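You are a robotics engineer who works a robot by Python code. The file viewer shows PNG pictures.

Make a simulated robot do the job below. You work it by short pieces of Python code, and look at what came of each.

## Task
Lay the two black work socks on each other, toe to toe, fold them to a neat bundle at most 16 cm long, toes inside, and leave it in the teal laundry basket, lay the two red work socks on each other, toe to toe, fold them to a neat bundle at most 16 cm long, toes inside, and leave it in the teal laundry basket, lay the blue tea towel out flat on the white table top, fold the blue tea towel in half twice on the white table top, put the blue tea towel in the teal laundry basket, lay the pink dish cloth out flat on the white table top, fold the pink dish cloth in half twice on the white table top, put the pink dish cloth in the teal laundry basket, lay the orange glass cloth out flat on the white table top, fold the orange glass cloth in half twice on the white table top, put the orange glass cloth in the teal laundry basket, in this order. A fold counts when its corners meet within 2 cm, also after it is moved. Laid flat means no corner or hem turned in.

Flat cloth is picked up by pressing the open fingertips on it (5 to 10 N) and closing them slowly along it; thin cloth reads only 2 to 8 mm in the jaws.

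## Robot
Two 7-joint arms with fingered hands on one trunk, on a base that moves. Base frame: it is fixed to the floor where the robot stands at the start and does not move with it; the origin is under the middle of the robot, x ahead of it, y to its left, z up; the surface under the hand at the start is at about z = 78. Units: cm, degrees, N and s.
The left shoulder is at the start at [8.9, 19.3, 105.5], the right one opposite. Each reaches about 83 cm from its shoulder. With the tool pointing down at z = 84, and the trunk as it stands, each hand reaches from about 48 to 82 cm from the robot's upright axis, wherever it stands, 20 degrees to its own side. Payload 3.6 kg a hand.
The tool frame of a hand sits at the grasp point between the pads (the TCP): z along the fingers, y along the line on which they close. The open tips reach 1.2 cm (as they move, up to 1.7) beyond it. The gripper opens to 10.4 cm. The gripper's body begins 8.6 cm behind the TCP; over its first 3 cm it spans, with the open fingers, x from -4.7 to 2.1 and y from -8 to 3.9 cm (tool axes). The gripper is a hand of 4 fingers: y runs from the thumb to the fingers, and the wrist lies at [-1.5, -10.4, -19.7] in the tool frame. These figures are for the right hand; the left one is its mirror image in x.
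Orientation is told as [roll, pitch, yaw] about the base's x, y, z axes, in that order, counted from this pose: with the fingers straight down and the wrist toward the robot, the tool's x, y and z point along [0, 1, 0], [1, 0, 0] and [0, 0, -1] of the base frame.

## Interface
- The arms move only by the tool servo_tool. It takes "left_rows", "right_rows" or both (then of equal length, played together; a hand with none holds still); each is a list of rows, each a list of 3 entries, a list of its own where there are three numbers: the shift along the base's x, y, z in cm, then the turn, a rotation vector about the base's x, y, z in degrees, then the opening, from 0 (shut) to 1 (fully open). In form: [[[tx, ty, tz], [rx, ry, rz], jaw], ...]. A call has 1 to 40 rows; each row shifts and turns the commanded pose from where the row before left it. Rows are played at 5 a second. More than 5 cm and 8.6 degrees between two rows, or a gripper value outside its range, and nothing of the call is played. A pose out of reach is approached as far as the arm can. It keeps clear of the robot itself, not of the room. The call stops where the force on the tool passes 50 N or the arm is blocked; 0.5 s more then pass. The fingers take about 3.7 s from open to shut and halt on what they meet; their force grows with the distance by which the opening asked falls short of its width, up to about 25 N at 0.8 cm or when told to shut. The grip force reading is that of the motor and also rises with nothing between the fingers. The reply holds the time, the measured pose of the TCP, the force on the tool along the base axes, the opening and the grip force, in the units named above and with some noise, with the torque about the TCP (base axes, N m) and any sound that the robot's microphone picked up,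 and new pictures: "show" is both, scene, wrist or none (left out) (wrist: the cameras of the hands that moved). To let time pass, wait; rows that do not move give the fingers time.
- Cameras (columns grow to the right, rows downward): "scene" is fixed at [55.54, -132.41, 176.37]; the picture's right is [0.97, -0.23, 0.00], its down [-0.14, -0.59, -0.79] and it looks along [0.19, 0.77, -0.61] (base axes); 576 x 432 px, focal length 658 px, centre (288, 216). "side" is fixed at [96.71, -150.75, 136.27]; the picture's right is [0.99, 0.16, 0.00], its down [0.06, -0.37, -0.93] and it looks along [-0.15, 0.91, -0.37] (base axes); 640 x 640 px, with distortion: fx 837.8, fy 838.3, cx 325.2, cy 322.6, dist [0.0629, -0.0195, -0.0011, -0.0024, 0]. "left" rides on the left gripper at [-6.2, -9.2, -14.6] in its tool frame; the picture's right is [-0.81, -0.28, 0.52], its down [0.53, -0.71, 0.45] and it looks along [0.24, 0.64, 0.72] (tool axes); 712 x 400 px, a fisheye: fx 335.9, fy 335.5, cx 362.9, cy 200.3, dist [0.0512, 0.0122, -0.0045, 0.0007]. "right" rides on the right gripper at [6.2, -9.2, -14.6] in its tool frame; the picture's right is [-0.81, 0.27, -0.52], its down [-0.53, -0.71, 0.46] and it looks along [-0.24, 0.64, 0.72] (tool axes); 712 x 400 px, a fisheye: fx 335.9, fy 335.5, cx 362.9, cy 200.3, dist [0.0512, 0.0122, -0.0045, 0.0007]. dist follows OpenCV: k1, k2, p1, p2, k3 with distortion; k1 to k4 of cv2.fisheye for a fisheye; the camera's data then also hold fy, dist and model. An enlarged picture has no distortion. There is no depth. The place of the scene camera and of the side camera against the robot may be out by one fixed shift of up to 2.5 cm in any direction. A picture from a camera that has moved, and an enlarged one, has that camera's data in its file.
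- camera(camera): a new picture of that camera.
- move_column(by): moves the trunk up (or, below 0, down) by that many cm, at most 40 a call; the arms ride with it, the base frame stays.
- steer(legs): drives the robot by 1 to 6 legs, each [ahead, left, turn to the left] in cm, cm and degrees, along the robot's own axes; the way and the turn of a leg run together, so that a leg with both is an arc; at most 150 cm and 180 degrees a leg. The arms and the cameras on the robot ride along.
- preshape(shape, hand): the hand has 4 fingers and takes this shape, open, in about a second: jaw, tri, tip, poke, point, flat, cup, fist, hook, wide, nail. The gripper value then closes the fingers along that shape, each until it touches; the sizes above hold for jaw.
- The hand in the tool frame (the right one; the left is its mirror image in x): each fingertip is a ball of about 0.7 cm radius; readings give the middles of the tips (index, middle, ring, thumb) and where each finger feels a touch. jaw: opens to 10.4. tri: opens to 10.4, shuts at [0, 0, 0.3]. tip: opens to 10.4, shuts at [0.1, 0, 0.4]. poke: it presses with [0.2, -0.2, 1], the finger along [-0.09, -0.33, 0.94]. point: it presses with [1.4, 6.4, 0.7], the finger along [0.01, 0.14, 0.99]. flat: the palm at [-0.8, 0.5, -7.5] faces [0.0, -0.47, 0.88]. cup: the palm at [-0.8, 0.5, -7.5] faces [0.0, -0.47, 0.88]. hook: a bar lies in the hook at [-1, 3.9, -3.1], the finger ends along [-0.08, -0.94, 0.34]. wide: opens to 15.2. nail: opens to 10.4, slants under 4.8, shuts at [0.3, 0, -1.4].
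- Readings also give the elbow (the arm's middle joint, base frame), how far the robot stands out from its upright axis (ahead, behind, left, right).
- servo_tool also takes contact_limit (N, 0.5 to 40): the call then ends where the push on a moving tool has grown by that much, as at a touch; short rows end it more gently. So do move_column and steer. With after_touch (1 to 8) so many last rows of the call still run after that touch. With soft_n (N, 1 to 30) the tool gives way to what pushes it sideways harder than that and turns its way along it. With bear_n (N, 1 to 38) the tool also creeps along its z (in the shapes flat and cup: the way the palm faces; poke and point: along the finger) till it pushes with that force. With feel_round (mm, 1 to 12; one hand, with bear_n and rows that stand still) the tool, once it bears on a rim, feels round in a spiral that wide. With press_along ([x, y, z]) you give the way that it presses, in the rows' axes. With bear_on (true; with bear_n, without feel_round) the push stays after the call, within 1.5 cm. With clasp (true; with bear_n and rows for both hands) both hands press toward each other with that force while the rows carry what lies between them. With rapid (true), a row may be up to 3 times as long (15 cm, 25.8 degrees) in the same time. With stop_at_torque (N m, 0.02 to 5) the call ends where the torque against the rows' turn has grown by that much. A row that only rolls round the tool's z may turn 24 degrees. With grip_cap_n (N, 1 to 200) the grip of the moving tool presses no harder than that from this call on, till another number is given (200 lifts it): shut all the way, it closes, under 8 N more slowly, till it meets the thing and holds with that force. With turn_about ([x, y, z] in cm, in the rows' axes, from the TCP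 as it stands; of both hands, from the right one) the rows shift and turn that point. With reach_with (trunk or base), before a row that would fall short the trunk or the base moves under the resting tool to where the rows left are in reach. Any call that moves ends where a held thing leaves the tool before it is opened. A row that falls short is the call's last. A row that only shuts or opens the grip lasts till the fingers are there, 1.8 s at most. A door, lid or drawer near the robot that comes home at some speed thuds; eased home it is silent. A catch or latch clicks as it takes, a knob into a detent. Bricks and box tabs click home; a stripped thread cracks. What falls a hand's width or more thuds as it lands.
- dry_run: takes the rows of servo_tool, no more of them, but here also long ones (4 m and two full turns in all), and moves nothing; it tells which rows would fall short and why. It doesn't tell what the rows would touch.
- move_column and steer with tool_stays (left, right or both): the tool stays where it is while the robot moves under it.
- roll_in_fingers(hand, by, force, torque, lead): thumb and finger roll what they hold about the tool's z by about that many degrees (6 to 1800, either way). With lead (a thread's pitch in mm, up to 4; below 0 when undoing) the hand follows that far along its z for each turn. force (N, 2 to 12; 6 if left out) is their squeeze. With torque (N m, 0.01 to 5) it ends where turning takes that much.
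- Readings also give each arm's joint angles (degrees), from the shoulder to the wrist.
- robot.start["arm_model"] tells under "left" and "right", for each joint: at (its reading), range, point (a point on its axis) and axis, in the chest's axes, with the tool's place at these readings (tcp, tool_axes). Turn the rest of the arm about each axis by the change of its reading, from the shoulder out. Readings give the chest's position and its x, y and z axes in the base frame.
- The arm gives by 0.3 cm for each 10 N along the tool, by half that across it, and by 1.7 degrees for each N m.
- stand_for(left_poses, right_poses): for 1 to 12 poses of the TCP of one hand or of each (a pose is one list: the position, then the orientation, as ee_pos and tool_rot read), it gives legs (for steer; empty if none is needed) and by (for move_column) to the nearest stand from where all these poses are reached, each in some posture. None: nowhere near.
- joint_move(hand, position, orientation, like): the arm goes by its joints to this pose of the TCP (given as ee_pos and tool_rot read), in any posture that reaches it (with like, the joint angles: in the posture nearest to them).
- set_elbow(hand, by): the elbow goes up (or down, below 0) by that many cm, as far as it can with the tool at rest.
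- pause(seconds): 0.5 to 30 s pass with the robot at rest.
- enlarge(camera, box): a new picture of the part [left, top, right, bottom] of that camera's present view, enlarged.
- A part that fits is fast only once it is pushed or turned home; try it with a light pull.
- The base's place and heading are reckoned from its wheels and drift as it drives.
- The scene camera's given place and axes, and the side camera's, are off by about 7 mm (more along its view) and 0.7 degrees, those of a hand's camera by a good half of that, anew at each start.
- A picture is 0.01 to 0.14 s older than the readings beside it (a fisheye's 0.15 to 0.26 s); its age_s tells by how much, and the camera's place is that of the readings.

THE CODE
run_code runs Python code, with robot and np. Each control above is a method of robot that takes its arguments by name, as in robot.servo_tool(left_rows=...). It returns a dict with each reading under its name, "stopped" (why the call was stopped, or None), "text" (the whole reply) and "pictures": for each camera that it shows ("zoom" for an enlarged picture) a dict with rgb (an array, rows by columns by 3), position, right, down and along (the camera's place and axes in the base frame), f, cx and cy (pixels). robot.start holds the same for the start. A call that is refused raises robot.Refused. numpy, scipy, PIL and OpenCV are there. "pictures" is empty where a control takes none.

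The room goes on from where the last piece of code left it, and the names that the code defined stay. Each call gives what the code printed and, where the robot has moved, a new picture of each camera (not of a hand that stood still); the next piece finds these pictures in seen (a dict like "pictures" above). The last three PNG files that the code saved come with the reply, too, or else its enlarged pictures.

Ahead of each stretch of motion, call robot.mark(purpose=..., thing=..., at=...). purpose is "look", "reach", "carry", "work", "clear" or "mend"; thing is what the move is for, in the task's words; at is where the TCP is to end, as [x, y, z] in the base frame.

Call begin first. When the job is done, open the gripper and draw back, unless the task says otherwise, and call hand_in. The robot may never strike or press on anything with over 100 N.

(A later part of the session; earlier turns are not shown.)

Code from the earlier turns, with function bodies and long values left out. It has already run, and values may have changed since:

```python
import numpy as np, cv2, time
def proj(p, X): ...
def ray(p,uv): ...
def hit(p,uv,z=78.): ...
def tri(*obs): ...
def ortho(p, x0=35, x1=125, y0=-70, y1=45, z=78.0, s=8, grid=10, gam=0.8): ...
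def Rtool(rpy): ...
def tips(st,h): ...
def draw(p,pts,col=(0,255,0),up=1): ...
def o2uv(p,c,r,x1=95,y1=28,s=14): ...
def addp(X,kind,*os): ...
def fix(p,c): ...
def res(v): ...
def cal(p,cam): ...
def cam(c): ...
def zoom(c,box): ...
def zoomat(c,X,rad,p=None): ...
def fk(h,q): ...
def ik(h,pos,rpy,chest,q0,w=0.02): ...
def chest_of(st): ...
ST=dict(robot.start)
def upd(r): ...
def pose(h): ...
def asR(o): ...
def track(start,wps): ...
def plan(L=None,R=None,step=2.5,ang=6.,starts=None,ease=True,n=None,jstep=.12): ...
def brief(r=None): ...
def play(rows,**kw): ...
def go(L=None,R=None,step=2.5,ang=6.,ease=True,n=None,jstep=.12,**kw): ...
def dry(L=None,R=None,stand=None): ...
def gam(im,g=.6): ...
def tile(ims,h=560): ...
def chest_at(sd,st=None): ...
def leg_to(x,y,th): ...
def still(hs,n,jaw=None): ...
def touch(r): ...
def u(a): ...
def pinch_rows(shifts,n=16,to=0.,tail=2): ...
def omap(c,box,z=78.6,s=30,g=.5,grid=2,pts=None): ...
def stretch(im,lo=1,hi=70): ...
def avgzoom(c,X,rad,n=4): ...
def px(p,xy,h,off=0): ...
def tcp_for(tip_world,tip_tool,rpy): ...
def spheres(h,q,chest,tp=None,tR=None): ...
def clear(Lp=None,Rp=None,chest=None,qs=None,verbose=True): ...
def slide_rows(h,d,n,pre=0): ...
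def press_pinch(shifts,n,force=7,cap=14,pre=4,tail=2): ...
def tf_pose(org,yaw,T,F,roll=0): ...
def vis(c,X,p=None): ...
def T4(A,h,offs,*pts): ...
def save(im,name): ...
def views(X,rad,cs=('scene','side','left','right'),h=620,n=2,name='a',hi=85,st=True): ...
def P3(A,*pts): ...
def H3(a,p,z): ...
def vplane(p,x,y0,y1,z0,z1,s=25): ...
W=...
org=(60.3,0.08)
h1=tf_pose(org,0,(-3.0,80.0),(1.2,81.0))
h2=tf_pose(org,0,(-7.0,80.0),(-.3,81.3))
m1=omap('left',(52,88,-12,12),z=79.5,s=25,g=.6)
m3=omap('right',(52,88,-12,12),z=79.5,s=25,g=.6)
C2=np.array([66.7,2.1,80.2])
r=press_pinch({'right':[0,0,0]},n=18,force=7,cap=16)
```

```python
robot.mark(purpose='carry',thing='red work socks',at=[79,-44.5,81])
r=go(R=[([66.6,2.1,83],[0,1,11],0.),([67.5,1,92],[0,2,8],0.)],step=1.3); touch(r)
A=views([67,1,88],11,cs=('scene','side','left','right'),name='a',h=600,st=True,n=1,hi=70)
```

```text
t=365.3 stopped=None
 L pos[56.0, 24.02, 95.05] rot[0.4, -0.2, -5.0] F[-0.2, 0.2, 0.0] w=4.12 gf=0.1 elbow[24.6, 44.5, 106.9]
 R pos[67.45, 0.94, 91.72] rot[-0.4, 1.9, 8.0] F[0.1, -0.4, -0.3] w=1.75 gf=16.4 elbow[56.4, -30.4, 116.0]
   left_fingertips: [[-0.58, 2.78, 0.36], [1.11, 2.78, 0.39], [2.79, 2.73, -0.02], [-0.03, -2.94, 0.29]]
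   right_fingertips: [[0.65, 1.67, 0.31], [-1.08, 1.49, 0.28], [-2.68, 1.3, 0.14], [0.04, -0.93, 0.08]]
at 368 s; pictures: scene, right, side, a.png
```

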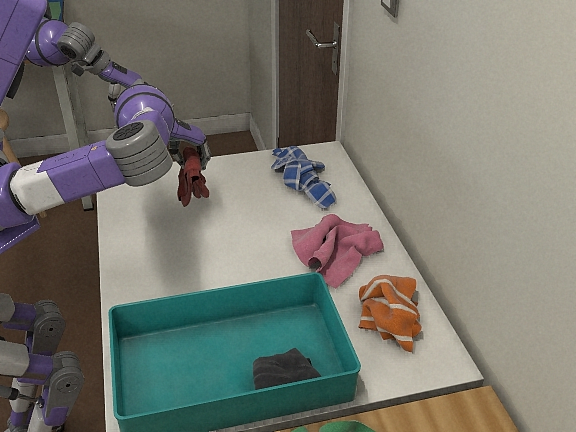

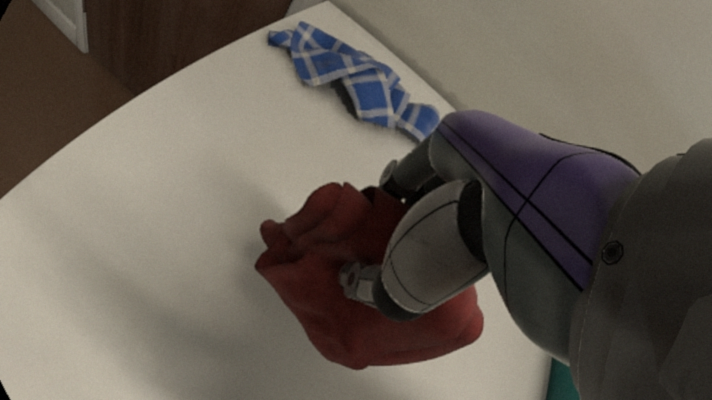

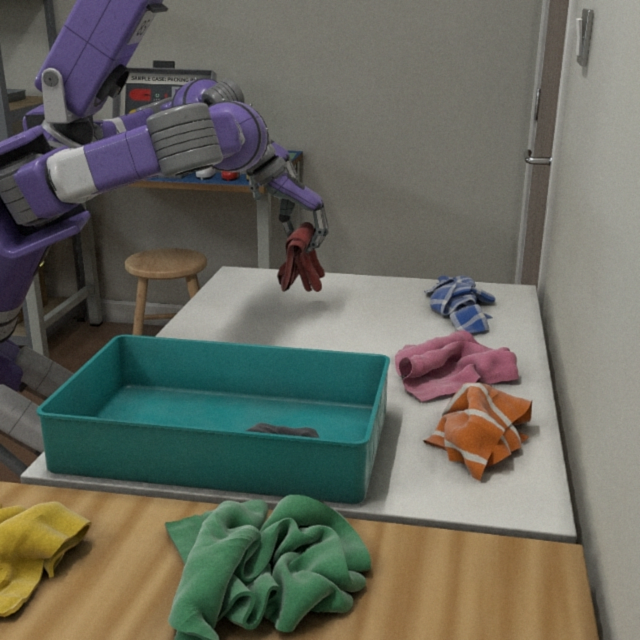

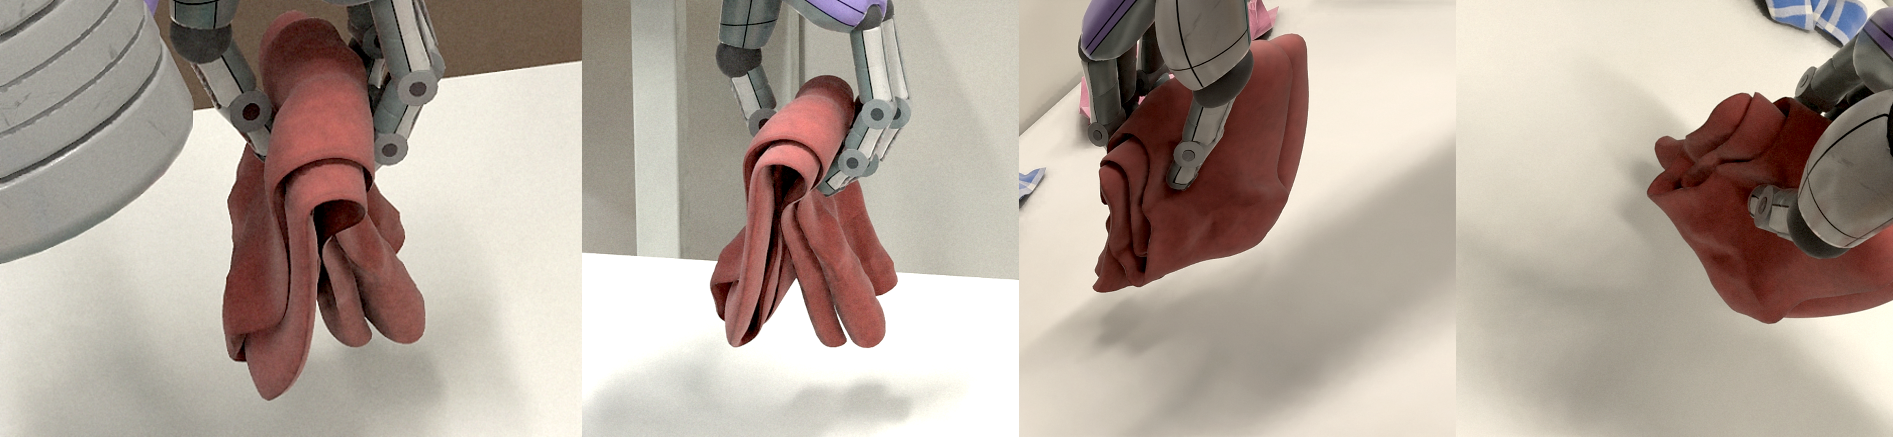

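```python
print('heel tip -y',P3(A,(268,400),(738,347),(1305,40),None))
print('heel corner +y',P3(A,None,None,(1143,285),(1648,192)))
print('top sock corner',P3(A,(240,360),(718,318),(1255,245),(1770,320)))
print('cuff -y',P3(A,(405,343),(868,348),None,None))
print('cuff +y',P3(A,None,None,(1097,290),(1658,150)))
A=views([67,1,88],10,cs=('side','left'),name='a',h=900,st=True,n=2,hi=70)
```

```text
heel tip -y (array([ 66.96, -11.25,  88.48]), [2.6, 2.39, 3.71])
heel corner +y (array([65.23,  5.31, 86.71]), [0.19, 0.19])
top sock corner (array([64.1 , -3.48, 84.54]), [0.18, 0.22, 1.1, 1.08])
cuff -y (array([70.61, -0.24, 82.16]), [0.13, 0.13])
cuff +y (array([68.28,  6.53, 85.51]), [0.17, 0.17])
at 373 s; pictures: a.png
```

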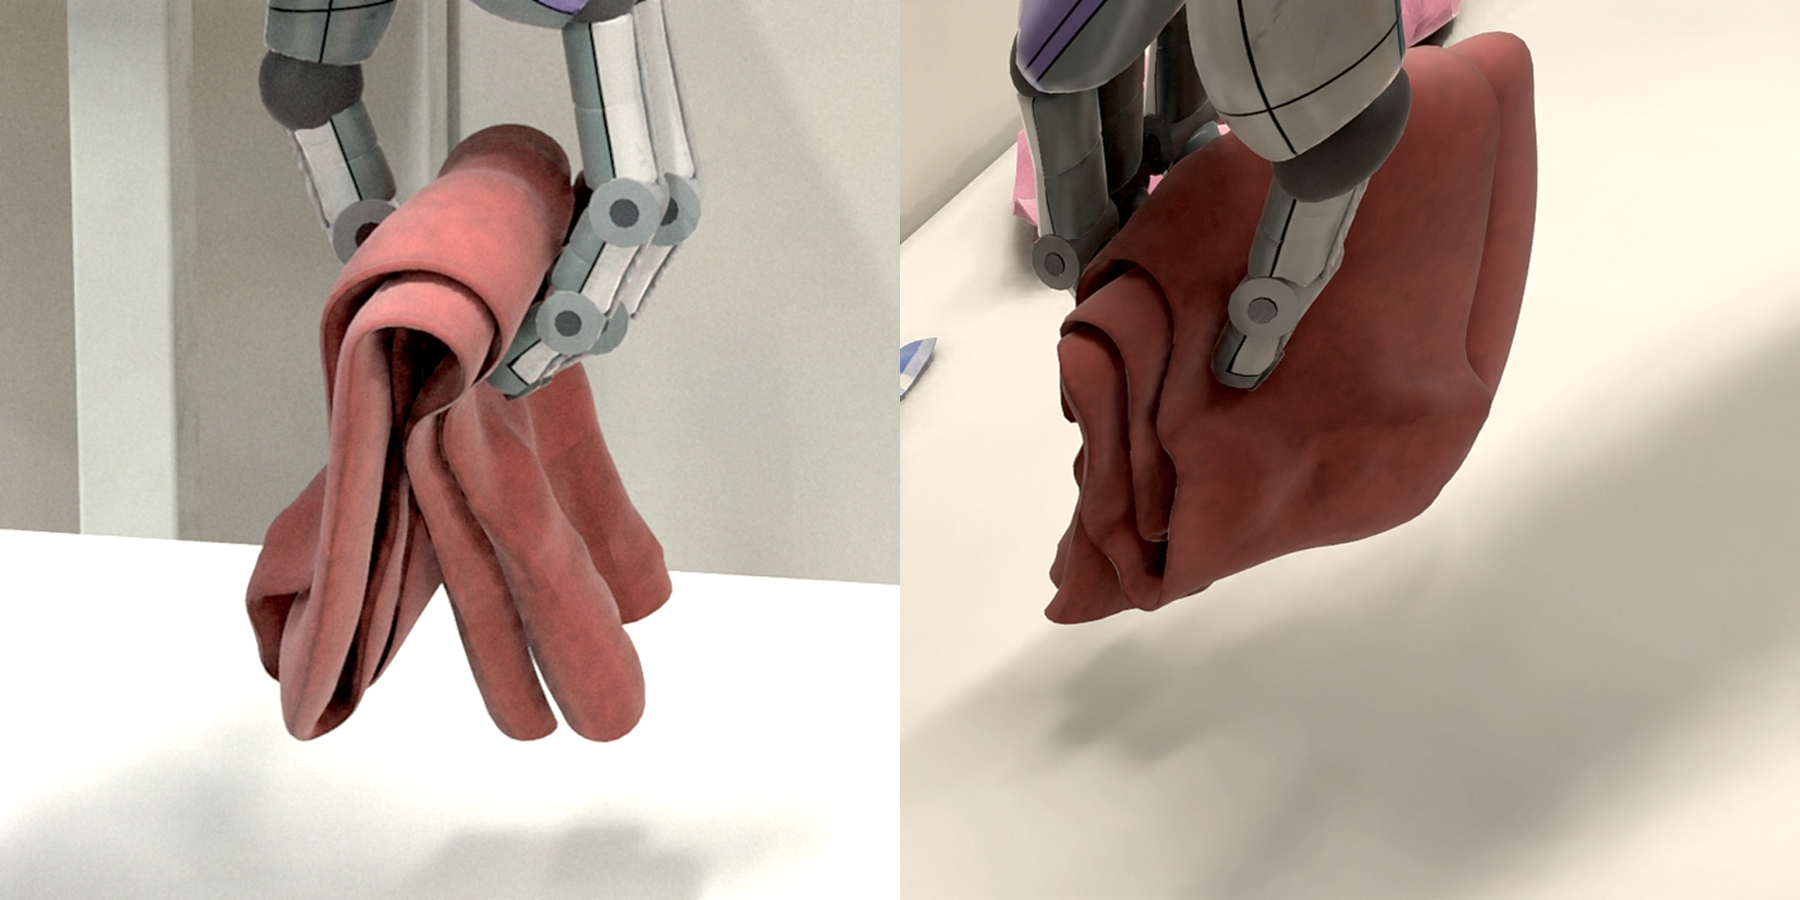

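```python
y=-44.2
W=[([68,-8,99.5],[0,2,5],0.),([68,-30,101],[0,3,0],0.),([67.5,y,99.5],[0,4,-3],0.),([67.5,y,90],[0,4,-3],0.)]
W2=[([67.8,y,87.9],[0,4,-3],0.),([71.5,y,87.0],[0,5,-3],0.),([75,y,84.6],[0,7,-3],0.),([77.2,y,82.3],[0,9,-3],0.),([77.8,y,81.1],[0,10,-3],0.)]
print(dry(None,W+W2))
r=go(R=W,step=3.); touch(r)
A=views([70,-45,84],13,cs=('scene','side','right'),name='a',h=600,st=True,n=1,hi=80)
```

```text
every row is in reach
right fingertips at the last pose, as now bent (base frame): [[79.4, -43.6, 80.5], [79.2, -45.3, 80.5], [78.9, -46.9, 80.7], [76.9, -44.0, 81.1]]
t=380.1 stopped=None
 L pos[56.01, 24.03, 95.02] rot[0.4, -0.2, -5.0] F[-0.2, 0.0, 0.0] w=4.12 gf=0.0 elbow[24.6, 44.5, 106.9]
 R pos[67.54, -44.15, 89.97] rot[0.3, 4.0, -2.8] F[0.2, -0.1, -0.3] w=1.73 gf=16.8 elbow[31.6, -54.6, 104.7]
   left_fingertips: [[-0.58, 2.78, 0.36], [1.11, 2.78, 0.39], [2.79, 2.73, -0.02], [-0.03, -2.94, 0.29]]
   right_fingertips: [[0.65, 1.67, 0.31], [-1.08, 1.49, 0.28], [-2.68, 1.3, 0.14], [0.04, -0.93, 0.08]]
at 381 s; pictures: scene, right, side, a.png
```

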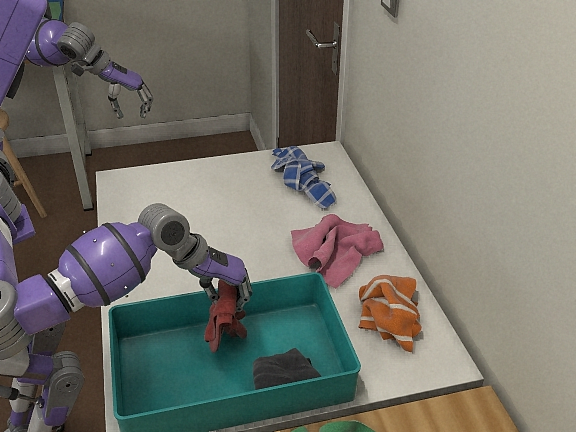

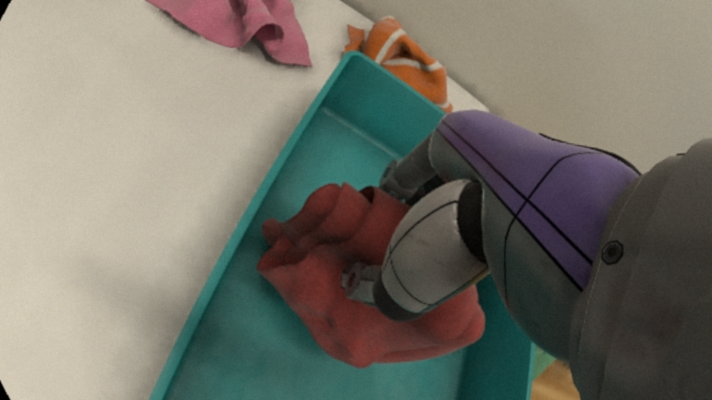

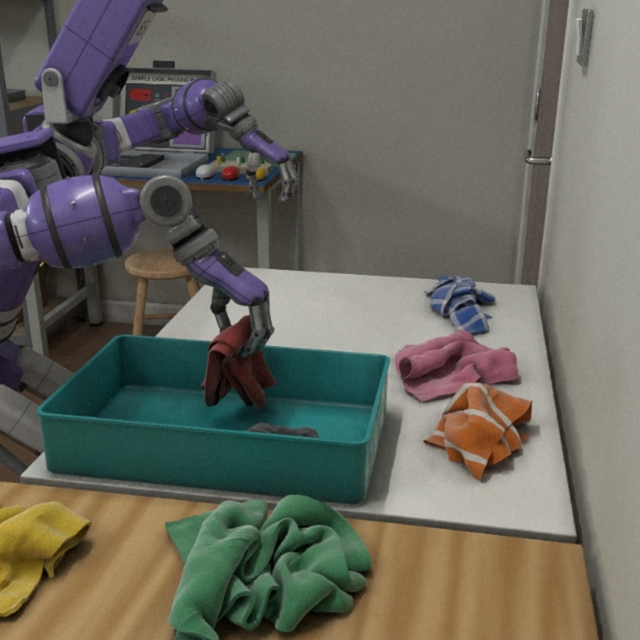

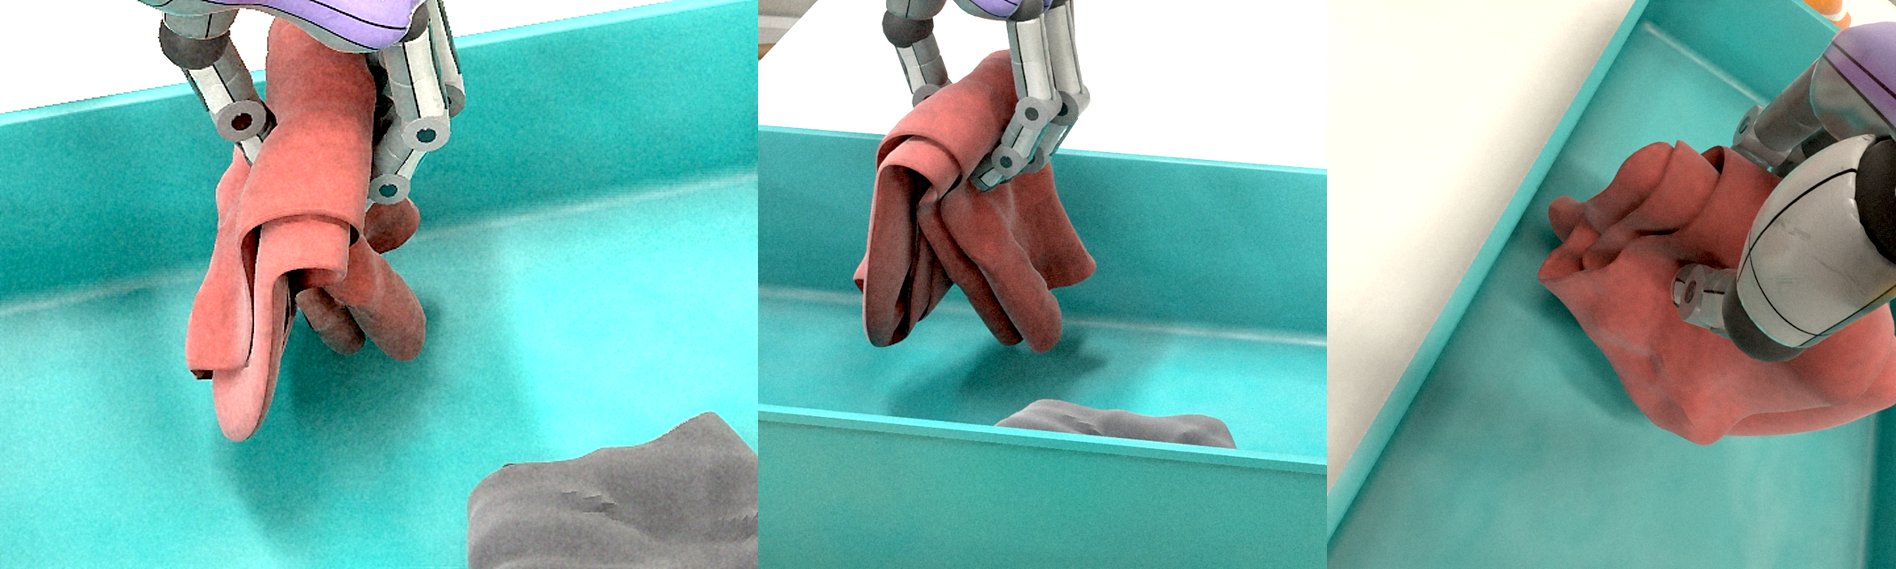

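```python
for p in (20,28,35,42):
    W2=[([68.5,y,89.6],[0,p,-3],0.),([69.5,y,87.9],[0,p,-3],0.),([73,y,86.8],[0,p,-3],0.),([76,y,84.4],[0,p-5,-3],0.),([77.6,y,82.3],[0,15,-3],0.),([77.8,y,81.1],[0,10,-3],0.)]
    print(p,dry(None,W2)[:300])
```

```text
20 every row is in reach
right fingertips at the last pose, as now bent (base frame): [[79.3, -43.7, 80.5], [79.1, -45.4, 80.6], [78.9, -46.9, 80.8], [76.9, -44.0, 81.2]]
28 every row is in reach
right fingertips at the last pose, as now bent (base frame): [[79.3, -43.7, 80.5], [79.1, -45.4, 80.6], [78.9, -46.9, 80.8], [76.9, -44.0, 81.2]]
35 every row is in reach
right fingertips at the last pose, as now bent (base frame): [[79.3, -43.7, 80.5], [79.1, -45.4, 80.6], [78.9, -46.9, 80.8], [76.9, -44.0, 81.2]]
42 every row is in reach
right fingertips at the last pose, as now bent (base frame): [[79.3, -43.7, 80.5], [79.1, -45.4, 80.6], [78.9, -46.9, 80.8], [76.9, -44.0, 81.2]]
at 381 s; pictures: scene, side
```

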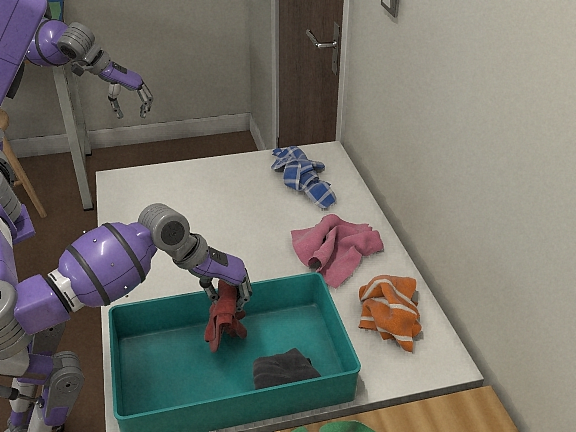

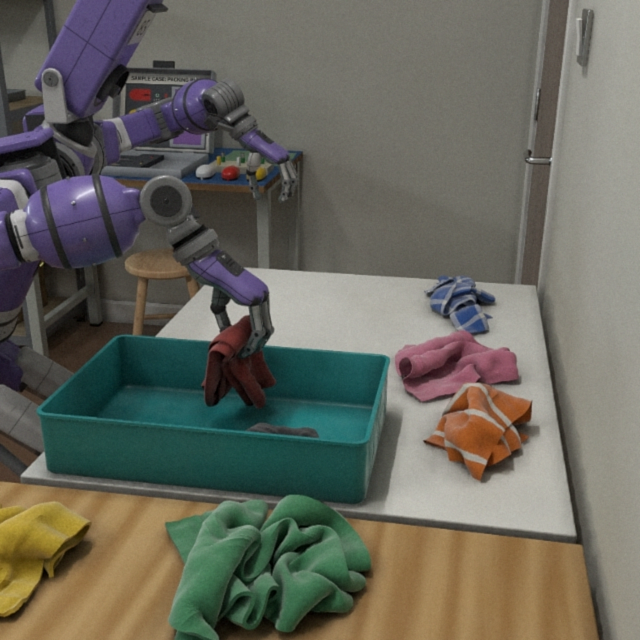

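```python
r=go(R=[([70.0,y,90.2],[0,40,-3],0.),([70.5,y,88.8],[0,42,-3],0.)],step=1.,ang=6); touch(r)
A=views([70,-45,84],13,cs=('scene','side','right'),name='a',h=600,st=True,n=1,hi=80)
```

```text
t=383.3 stopped=None
 L pos[56.01, 24.03, 95.02] rot[0.4, -0.2, -5.0] F[0.0, 0.1, -0.1] w=4.12 gf=0.0 elbow[24.6, 44.5, 106.9]
 R pos[70.51, -44.17, 88.78] rot[-0.1, 42.0, -3.4] F[0.1, -0.3, -1.2] w=1.58 gf=15.5 elbow[47.1, -48.1, 107.7]
   left_fingertips: [[-0.58, 2.78, 0.36], [1.11, 2.78, 0.39], [2.79, 2.73, -0.02], [-0.03, -2.94, 0.29]]
   right_fingertips: [[0.58, 1.44, 0.25], [-1.16, 1.41, 0.21], [-2.67, 1.25, 0.0], [0.1, -1.04, 0.12]]
at 384 s; pictures: scene, right, side, a.png
```

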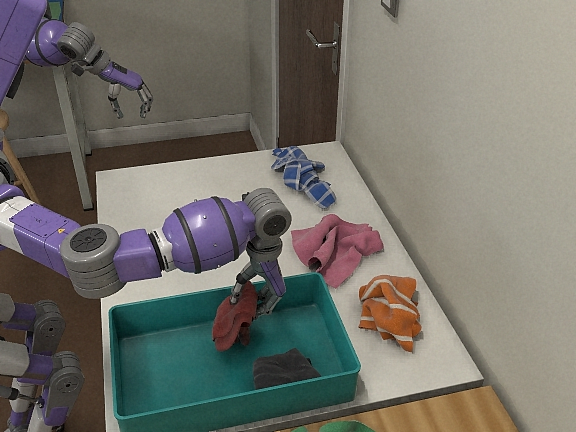

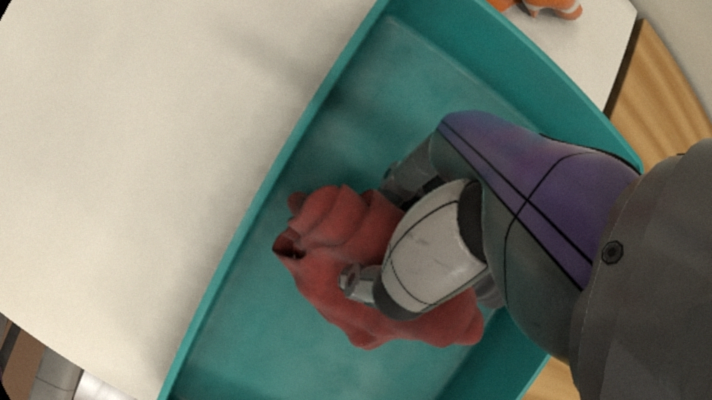

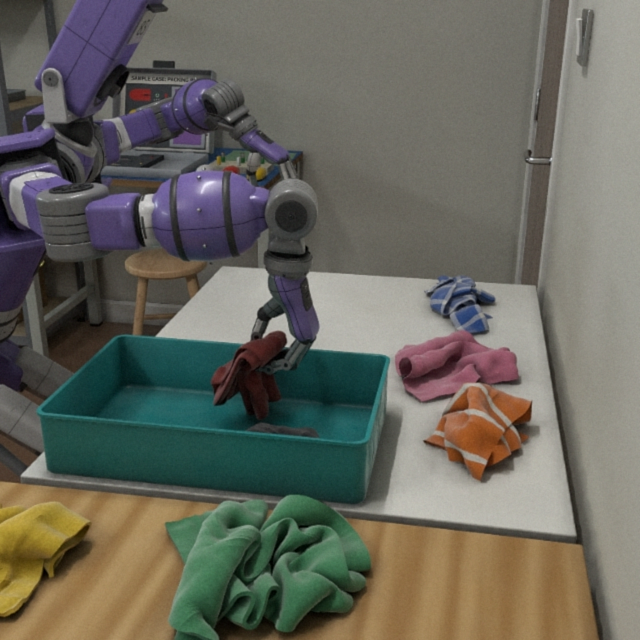

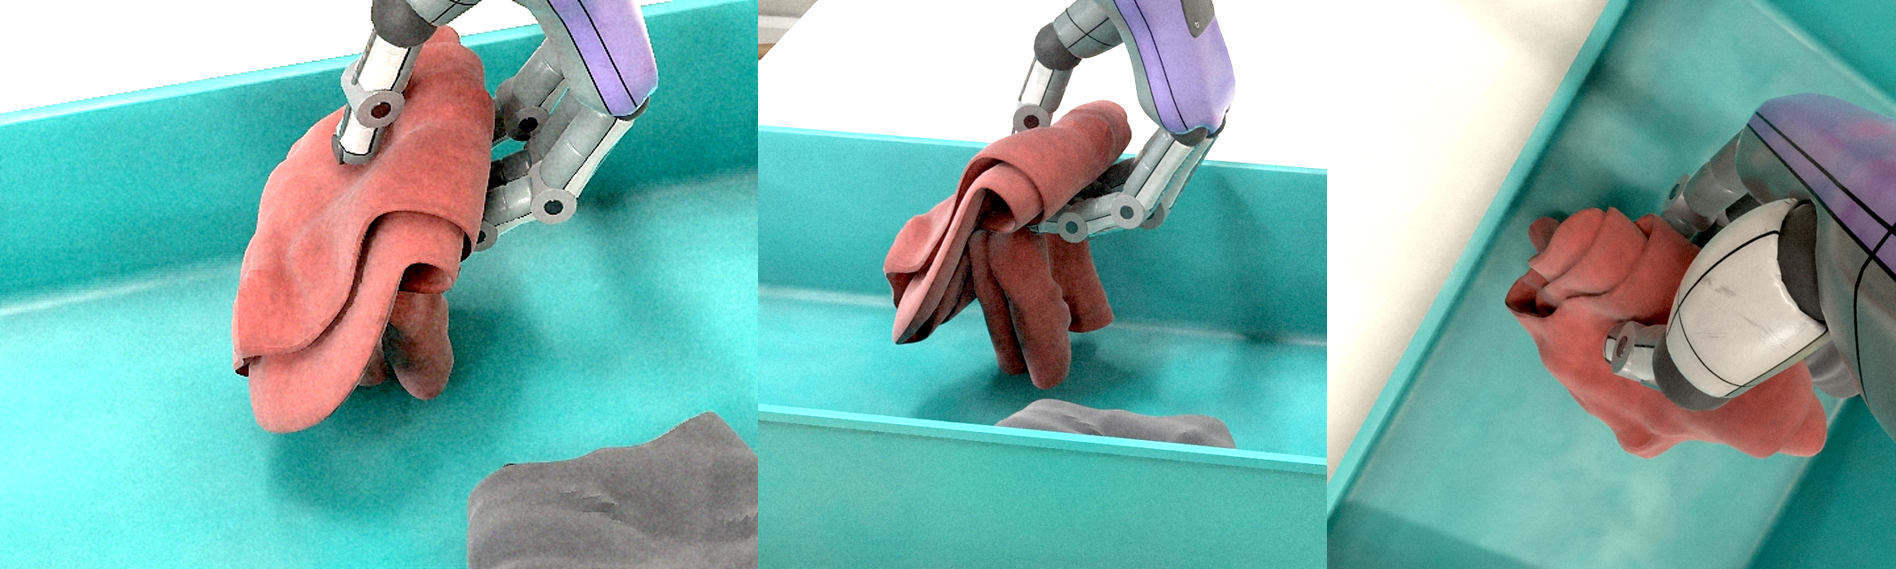

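```python
W2=[([73.5,y,87.2],[0,41,-3],0.),([76.3,y,84.8],[0,34,-3],0.),([78.0,y,82.7],[0,24,-3],0.),([78.4,y,81.3],[0,16,-3],0.)]
r=go(R=W2,step=.9,ang=4,contact_limit=8); touch(r); print(tips(ST,'right'))
A=views([76,-45,81],12,cs=('scene','side','right'),name='a',h=600,st=True,n=1,hi=80)
```

```text
t=388.7 stopped=None
 L pos[56.0, 24.03, 95.02] rot[0.4, -0.2, -5.0] F[-0.1, 0.1, 0.1] w=4.12 gf=0.0 elbow[24.6, 44.5, 106.9]
 R pos[78.36, -44.18, 81.33] rot[0.0, 16.3, -2.9] F[0.5, -0.2, -0.5] w=1.55 gf=16.3 elbow[45.2, -49.5, 105.2]
   left_fingertips: [[-0.58, 2.78, 0.36], [1.11, 2.78, 0.39], [2.79, 2.73, -0.02], [-0.03, -2.94, 0.29]]
   right_fingertips: [[0.56, 1.5, 0.37], [-1.16, 1.41, 0.21], [-2.71, 1.13, 0.11], [0.1, -1.04, 0.12]]
[[ 79.72248254 -43.68830231  80.55387198]
 [ 79.59404    -45.40400122  80.73270083]
 [ 79.27525035 -46.93983957  80.90726804]
 [ 77.33450325 -44.02792235  81.50671674]]
at 389 s; pictures: scene, right, side, a.png
```

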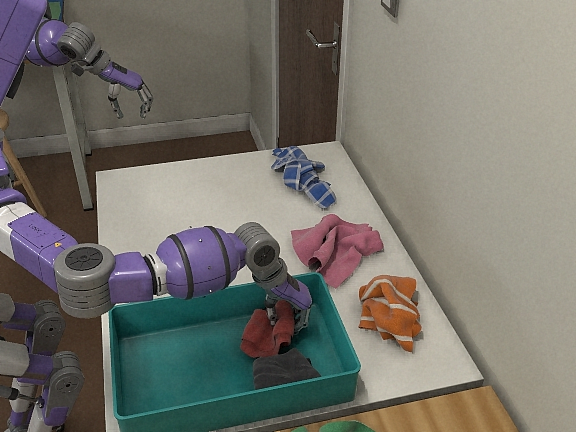

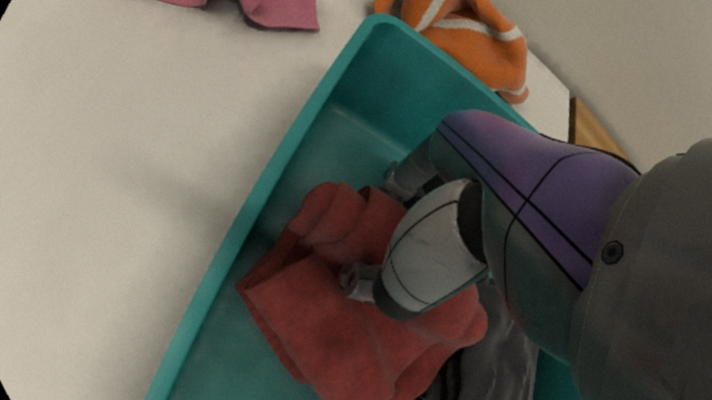

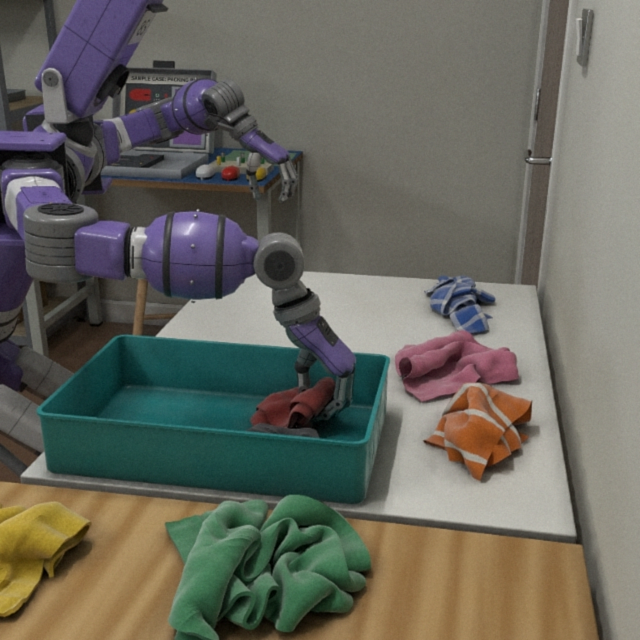

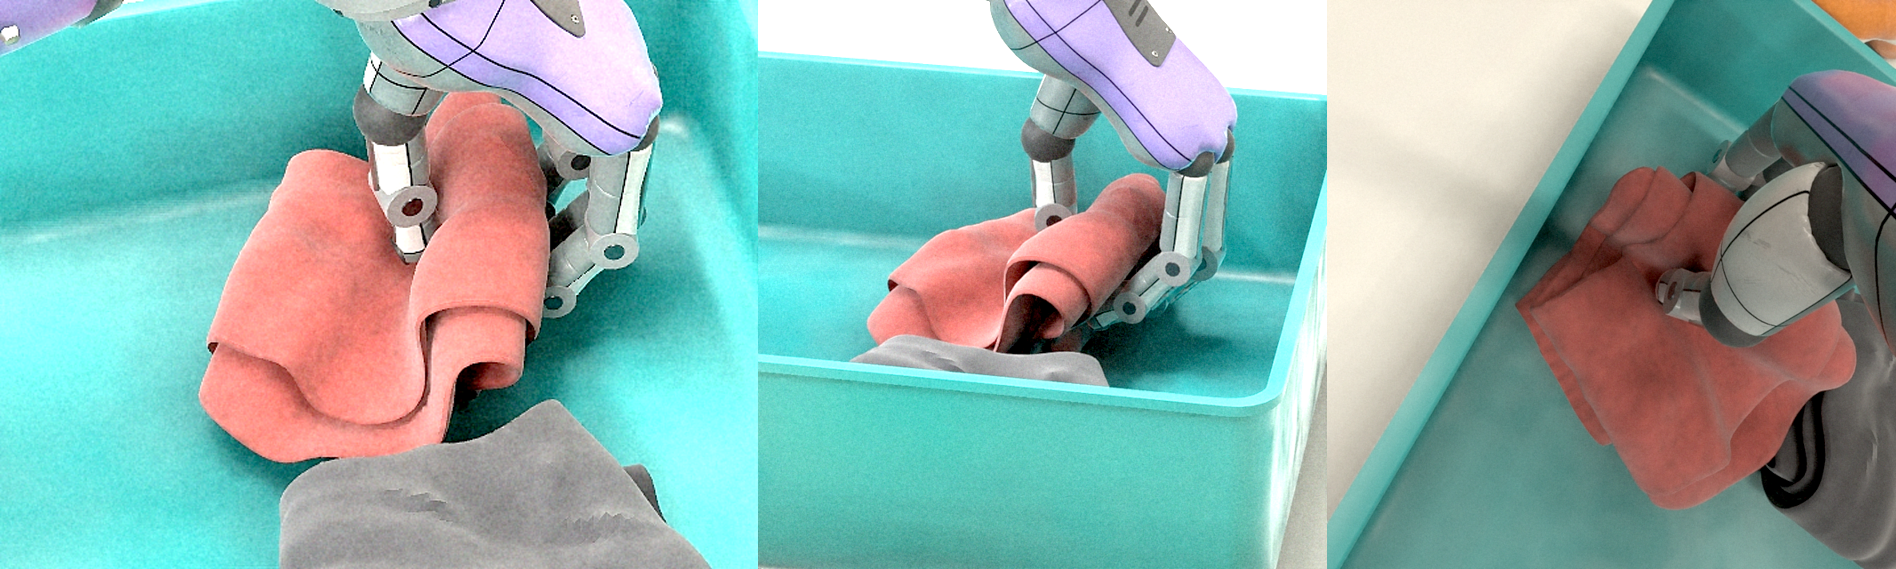

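```python
org=(78.36,-44.18)
h0=tf_pose(org,-3,(-1.8,81.5),(.9,80.5)); h1=tf_pose(org,-3,(-1.6,81.9),(2.6,80.3)); h2=tf_pose(org,-3,(-1.4,82.4),(5.0,80.6))
robot.mark(purpose='clear',thing='red work socks',at=[80,-40,96])
r=go(R=[(h0[0],h0[1],0.),h1,h2],step=.4,ang=2,jstep=.05,ease=False,contact_limit=8); touch(r)
r=go(R=[(h2[0]+[0,0,5],[0,10,-3],h2[2]),([81,-43,96],[0,0,0],.5)],step=1.6)
A=views([76,-45,80],11,cs=('scene','side','right'),name='a',h=600,st=True,n=1,hi=80)
m1=omap('right',(62,90,-58,-34),z=80.3,s=30); m2=omap('scene',(62,90,-58,-34),z=80.3,s=30); save(tile([m1,m2],840),'b')
```

```text
t=391.8 stopped=None
 L pos[56.01, 24.04, 95.01] rot[0.4, -0.2, -5.0] F[0.0, 0.1, -0.1] w=4.12 gf=0.1 elbow[24.6, 44.5, 106.9]
 R pos[80.29, -44.3, 81.81] rot[-0.2, 15.1, -3.0] F[0.5, -0.1, -0.3] w=5.09 gf=0.1 elbow[46.5, -48.6, 105.3]
   left_fingertips: [[-0.58, 2.78, 0.36], [1.11, 2.78, 0.39], [2.79, 2.73, -0.02], [-0.03, -2.94, 0.29]]
   right_fingertips: [[0.57, 3.28, 0.34], [-1.07, 3.31, 0.43], [-2.82, 3.48, 0.0], [0.09, -3.38, 0.27]]
t=394.3 stopped=None
 L pos[56.0, 24.03, 95.02] rot[0.4, -0.2, -5.0] F[0.0, 0.1, 0.0] w=4.12 gf=0.1 elbow[24.6, 44.5, 106.9]
 R pos[80.94, -43.01, 96.02] rot[-0.1, -0.2, -0.1] F[0.2, 0.2, -0.1] w=5.11 gf=0.0 elbow[43.3, -50.7, 107.7]
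at 394 s; pictures: scene, right, side, a.png, b.png
```

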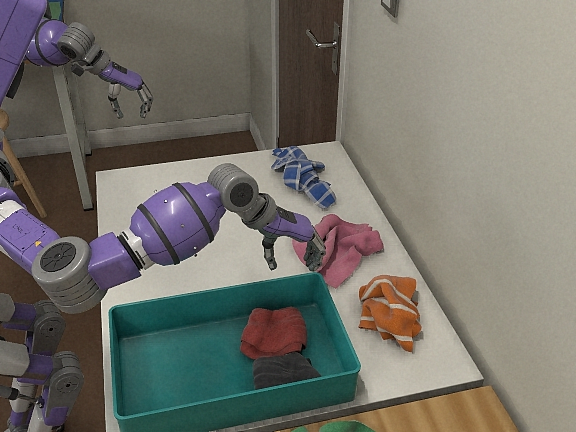

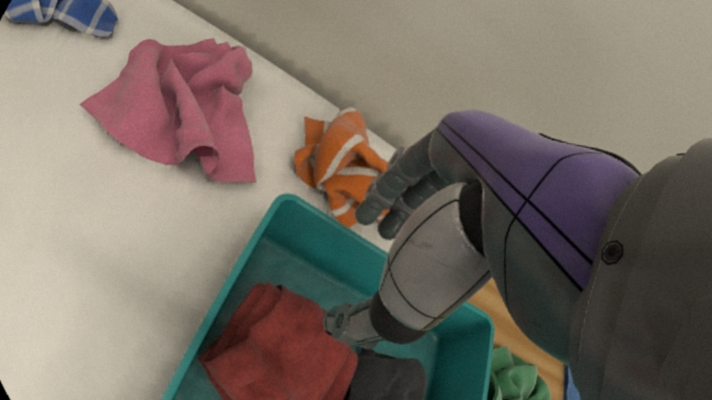

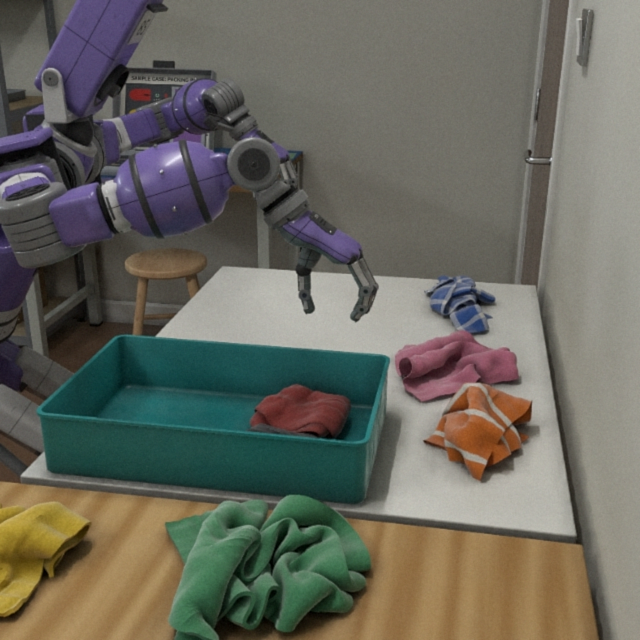

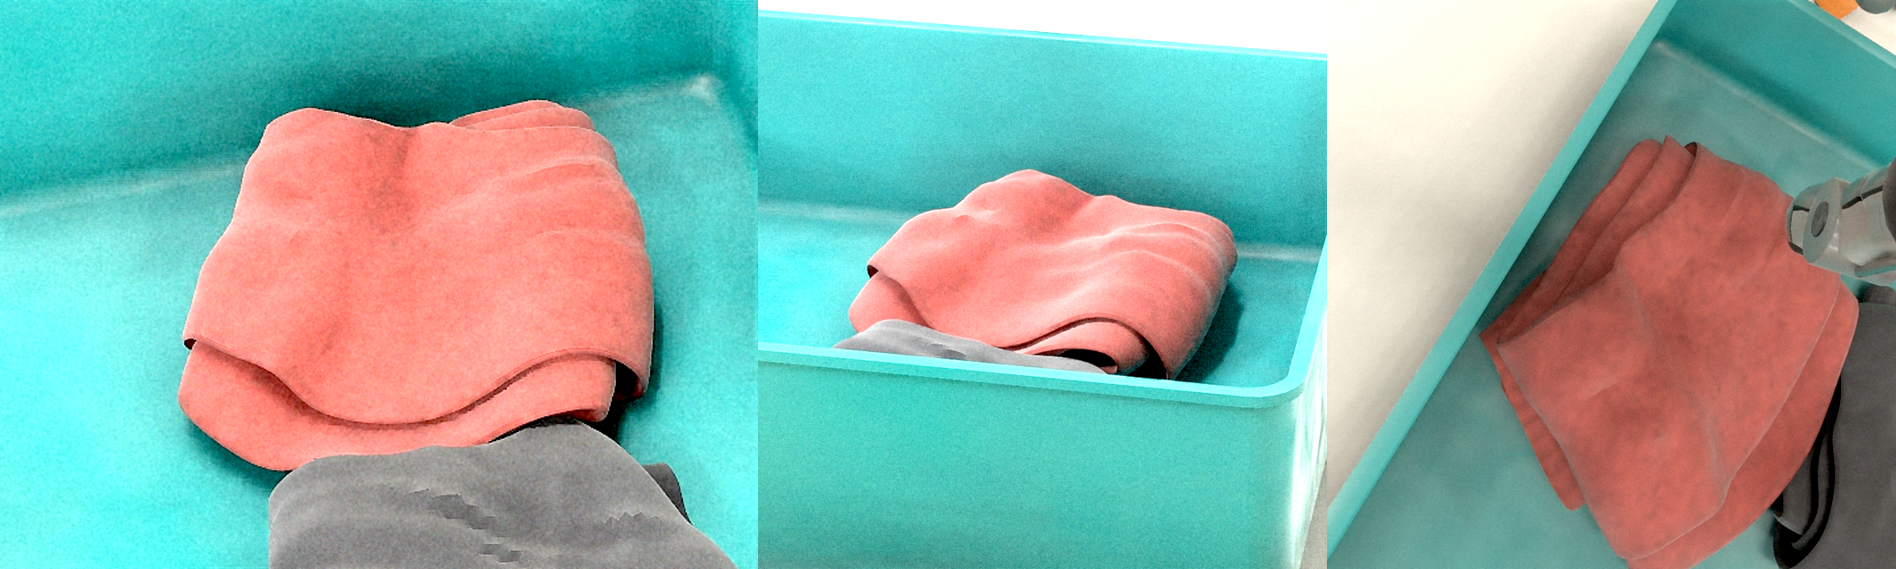

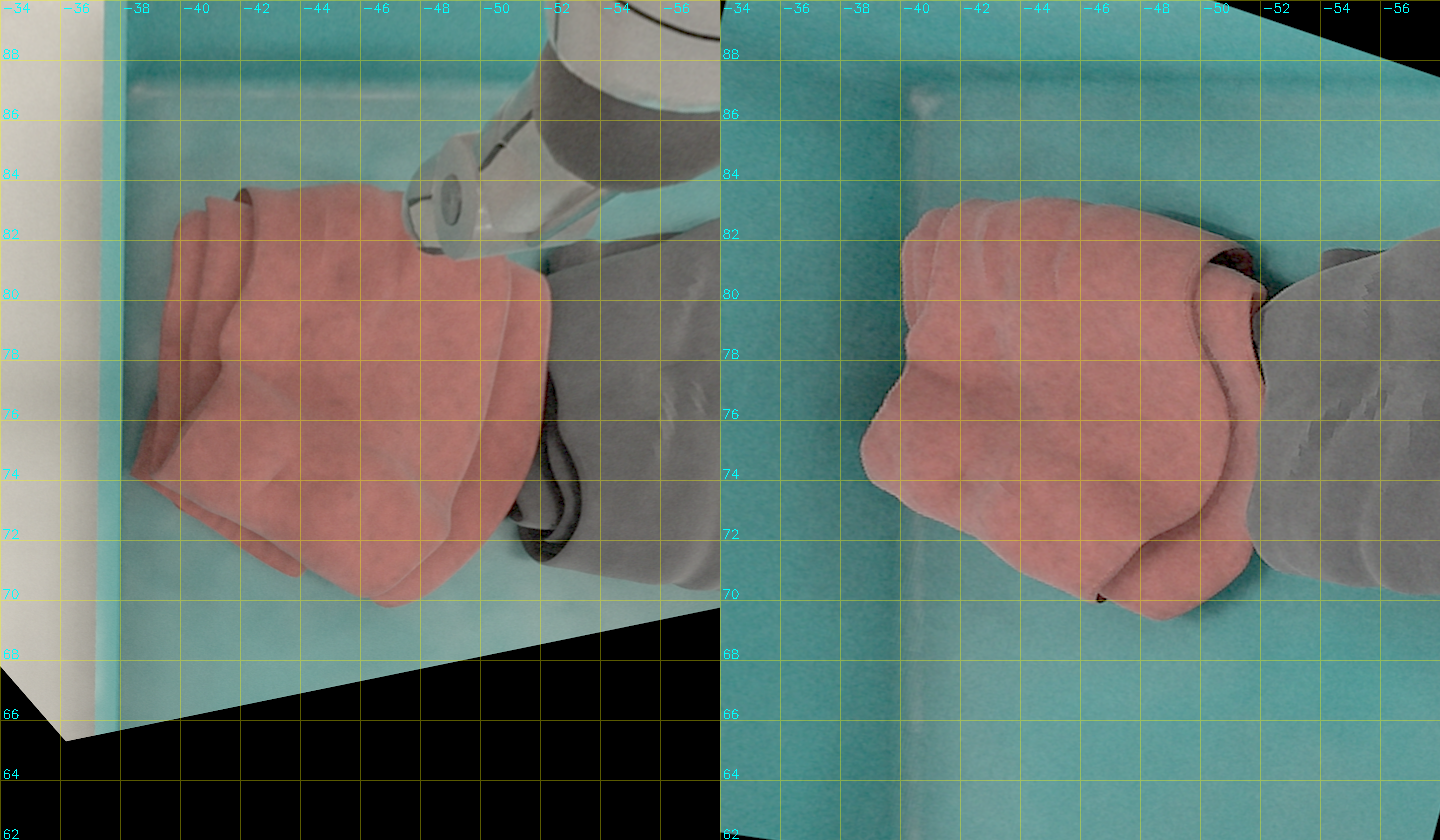

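```python
A=views([99,8,80],17,cs=('scene','side'),name='a',h=900,st=False,n=3)
B=views([99,8,80],17,cs=('left',),name='b',h=1000,st=False,n=3)
m=omap('scene',(86,114,-12,26),z=79,s=28,g=.8); m2=omap('left',(86,114,-12,26),z=79,s=28,g=.8); save(tile([m,m2],700),'c')
```

```text
at 394 s; pictures: a.png, b.png, c.png
```

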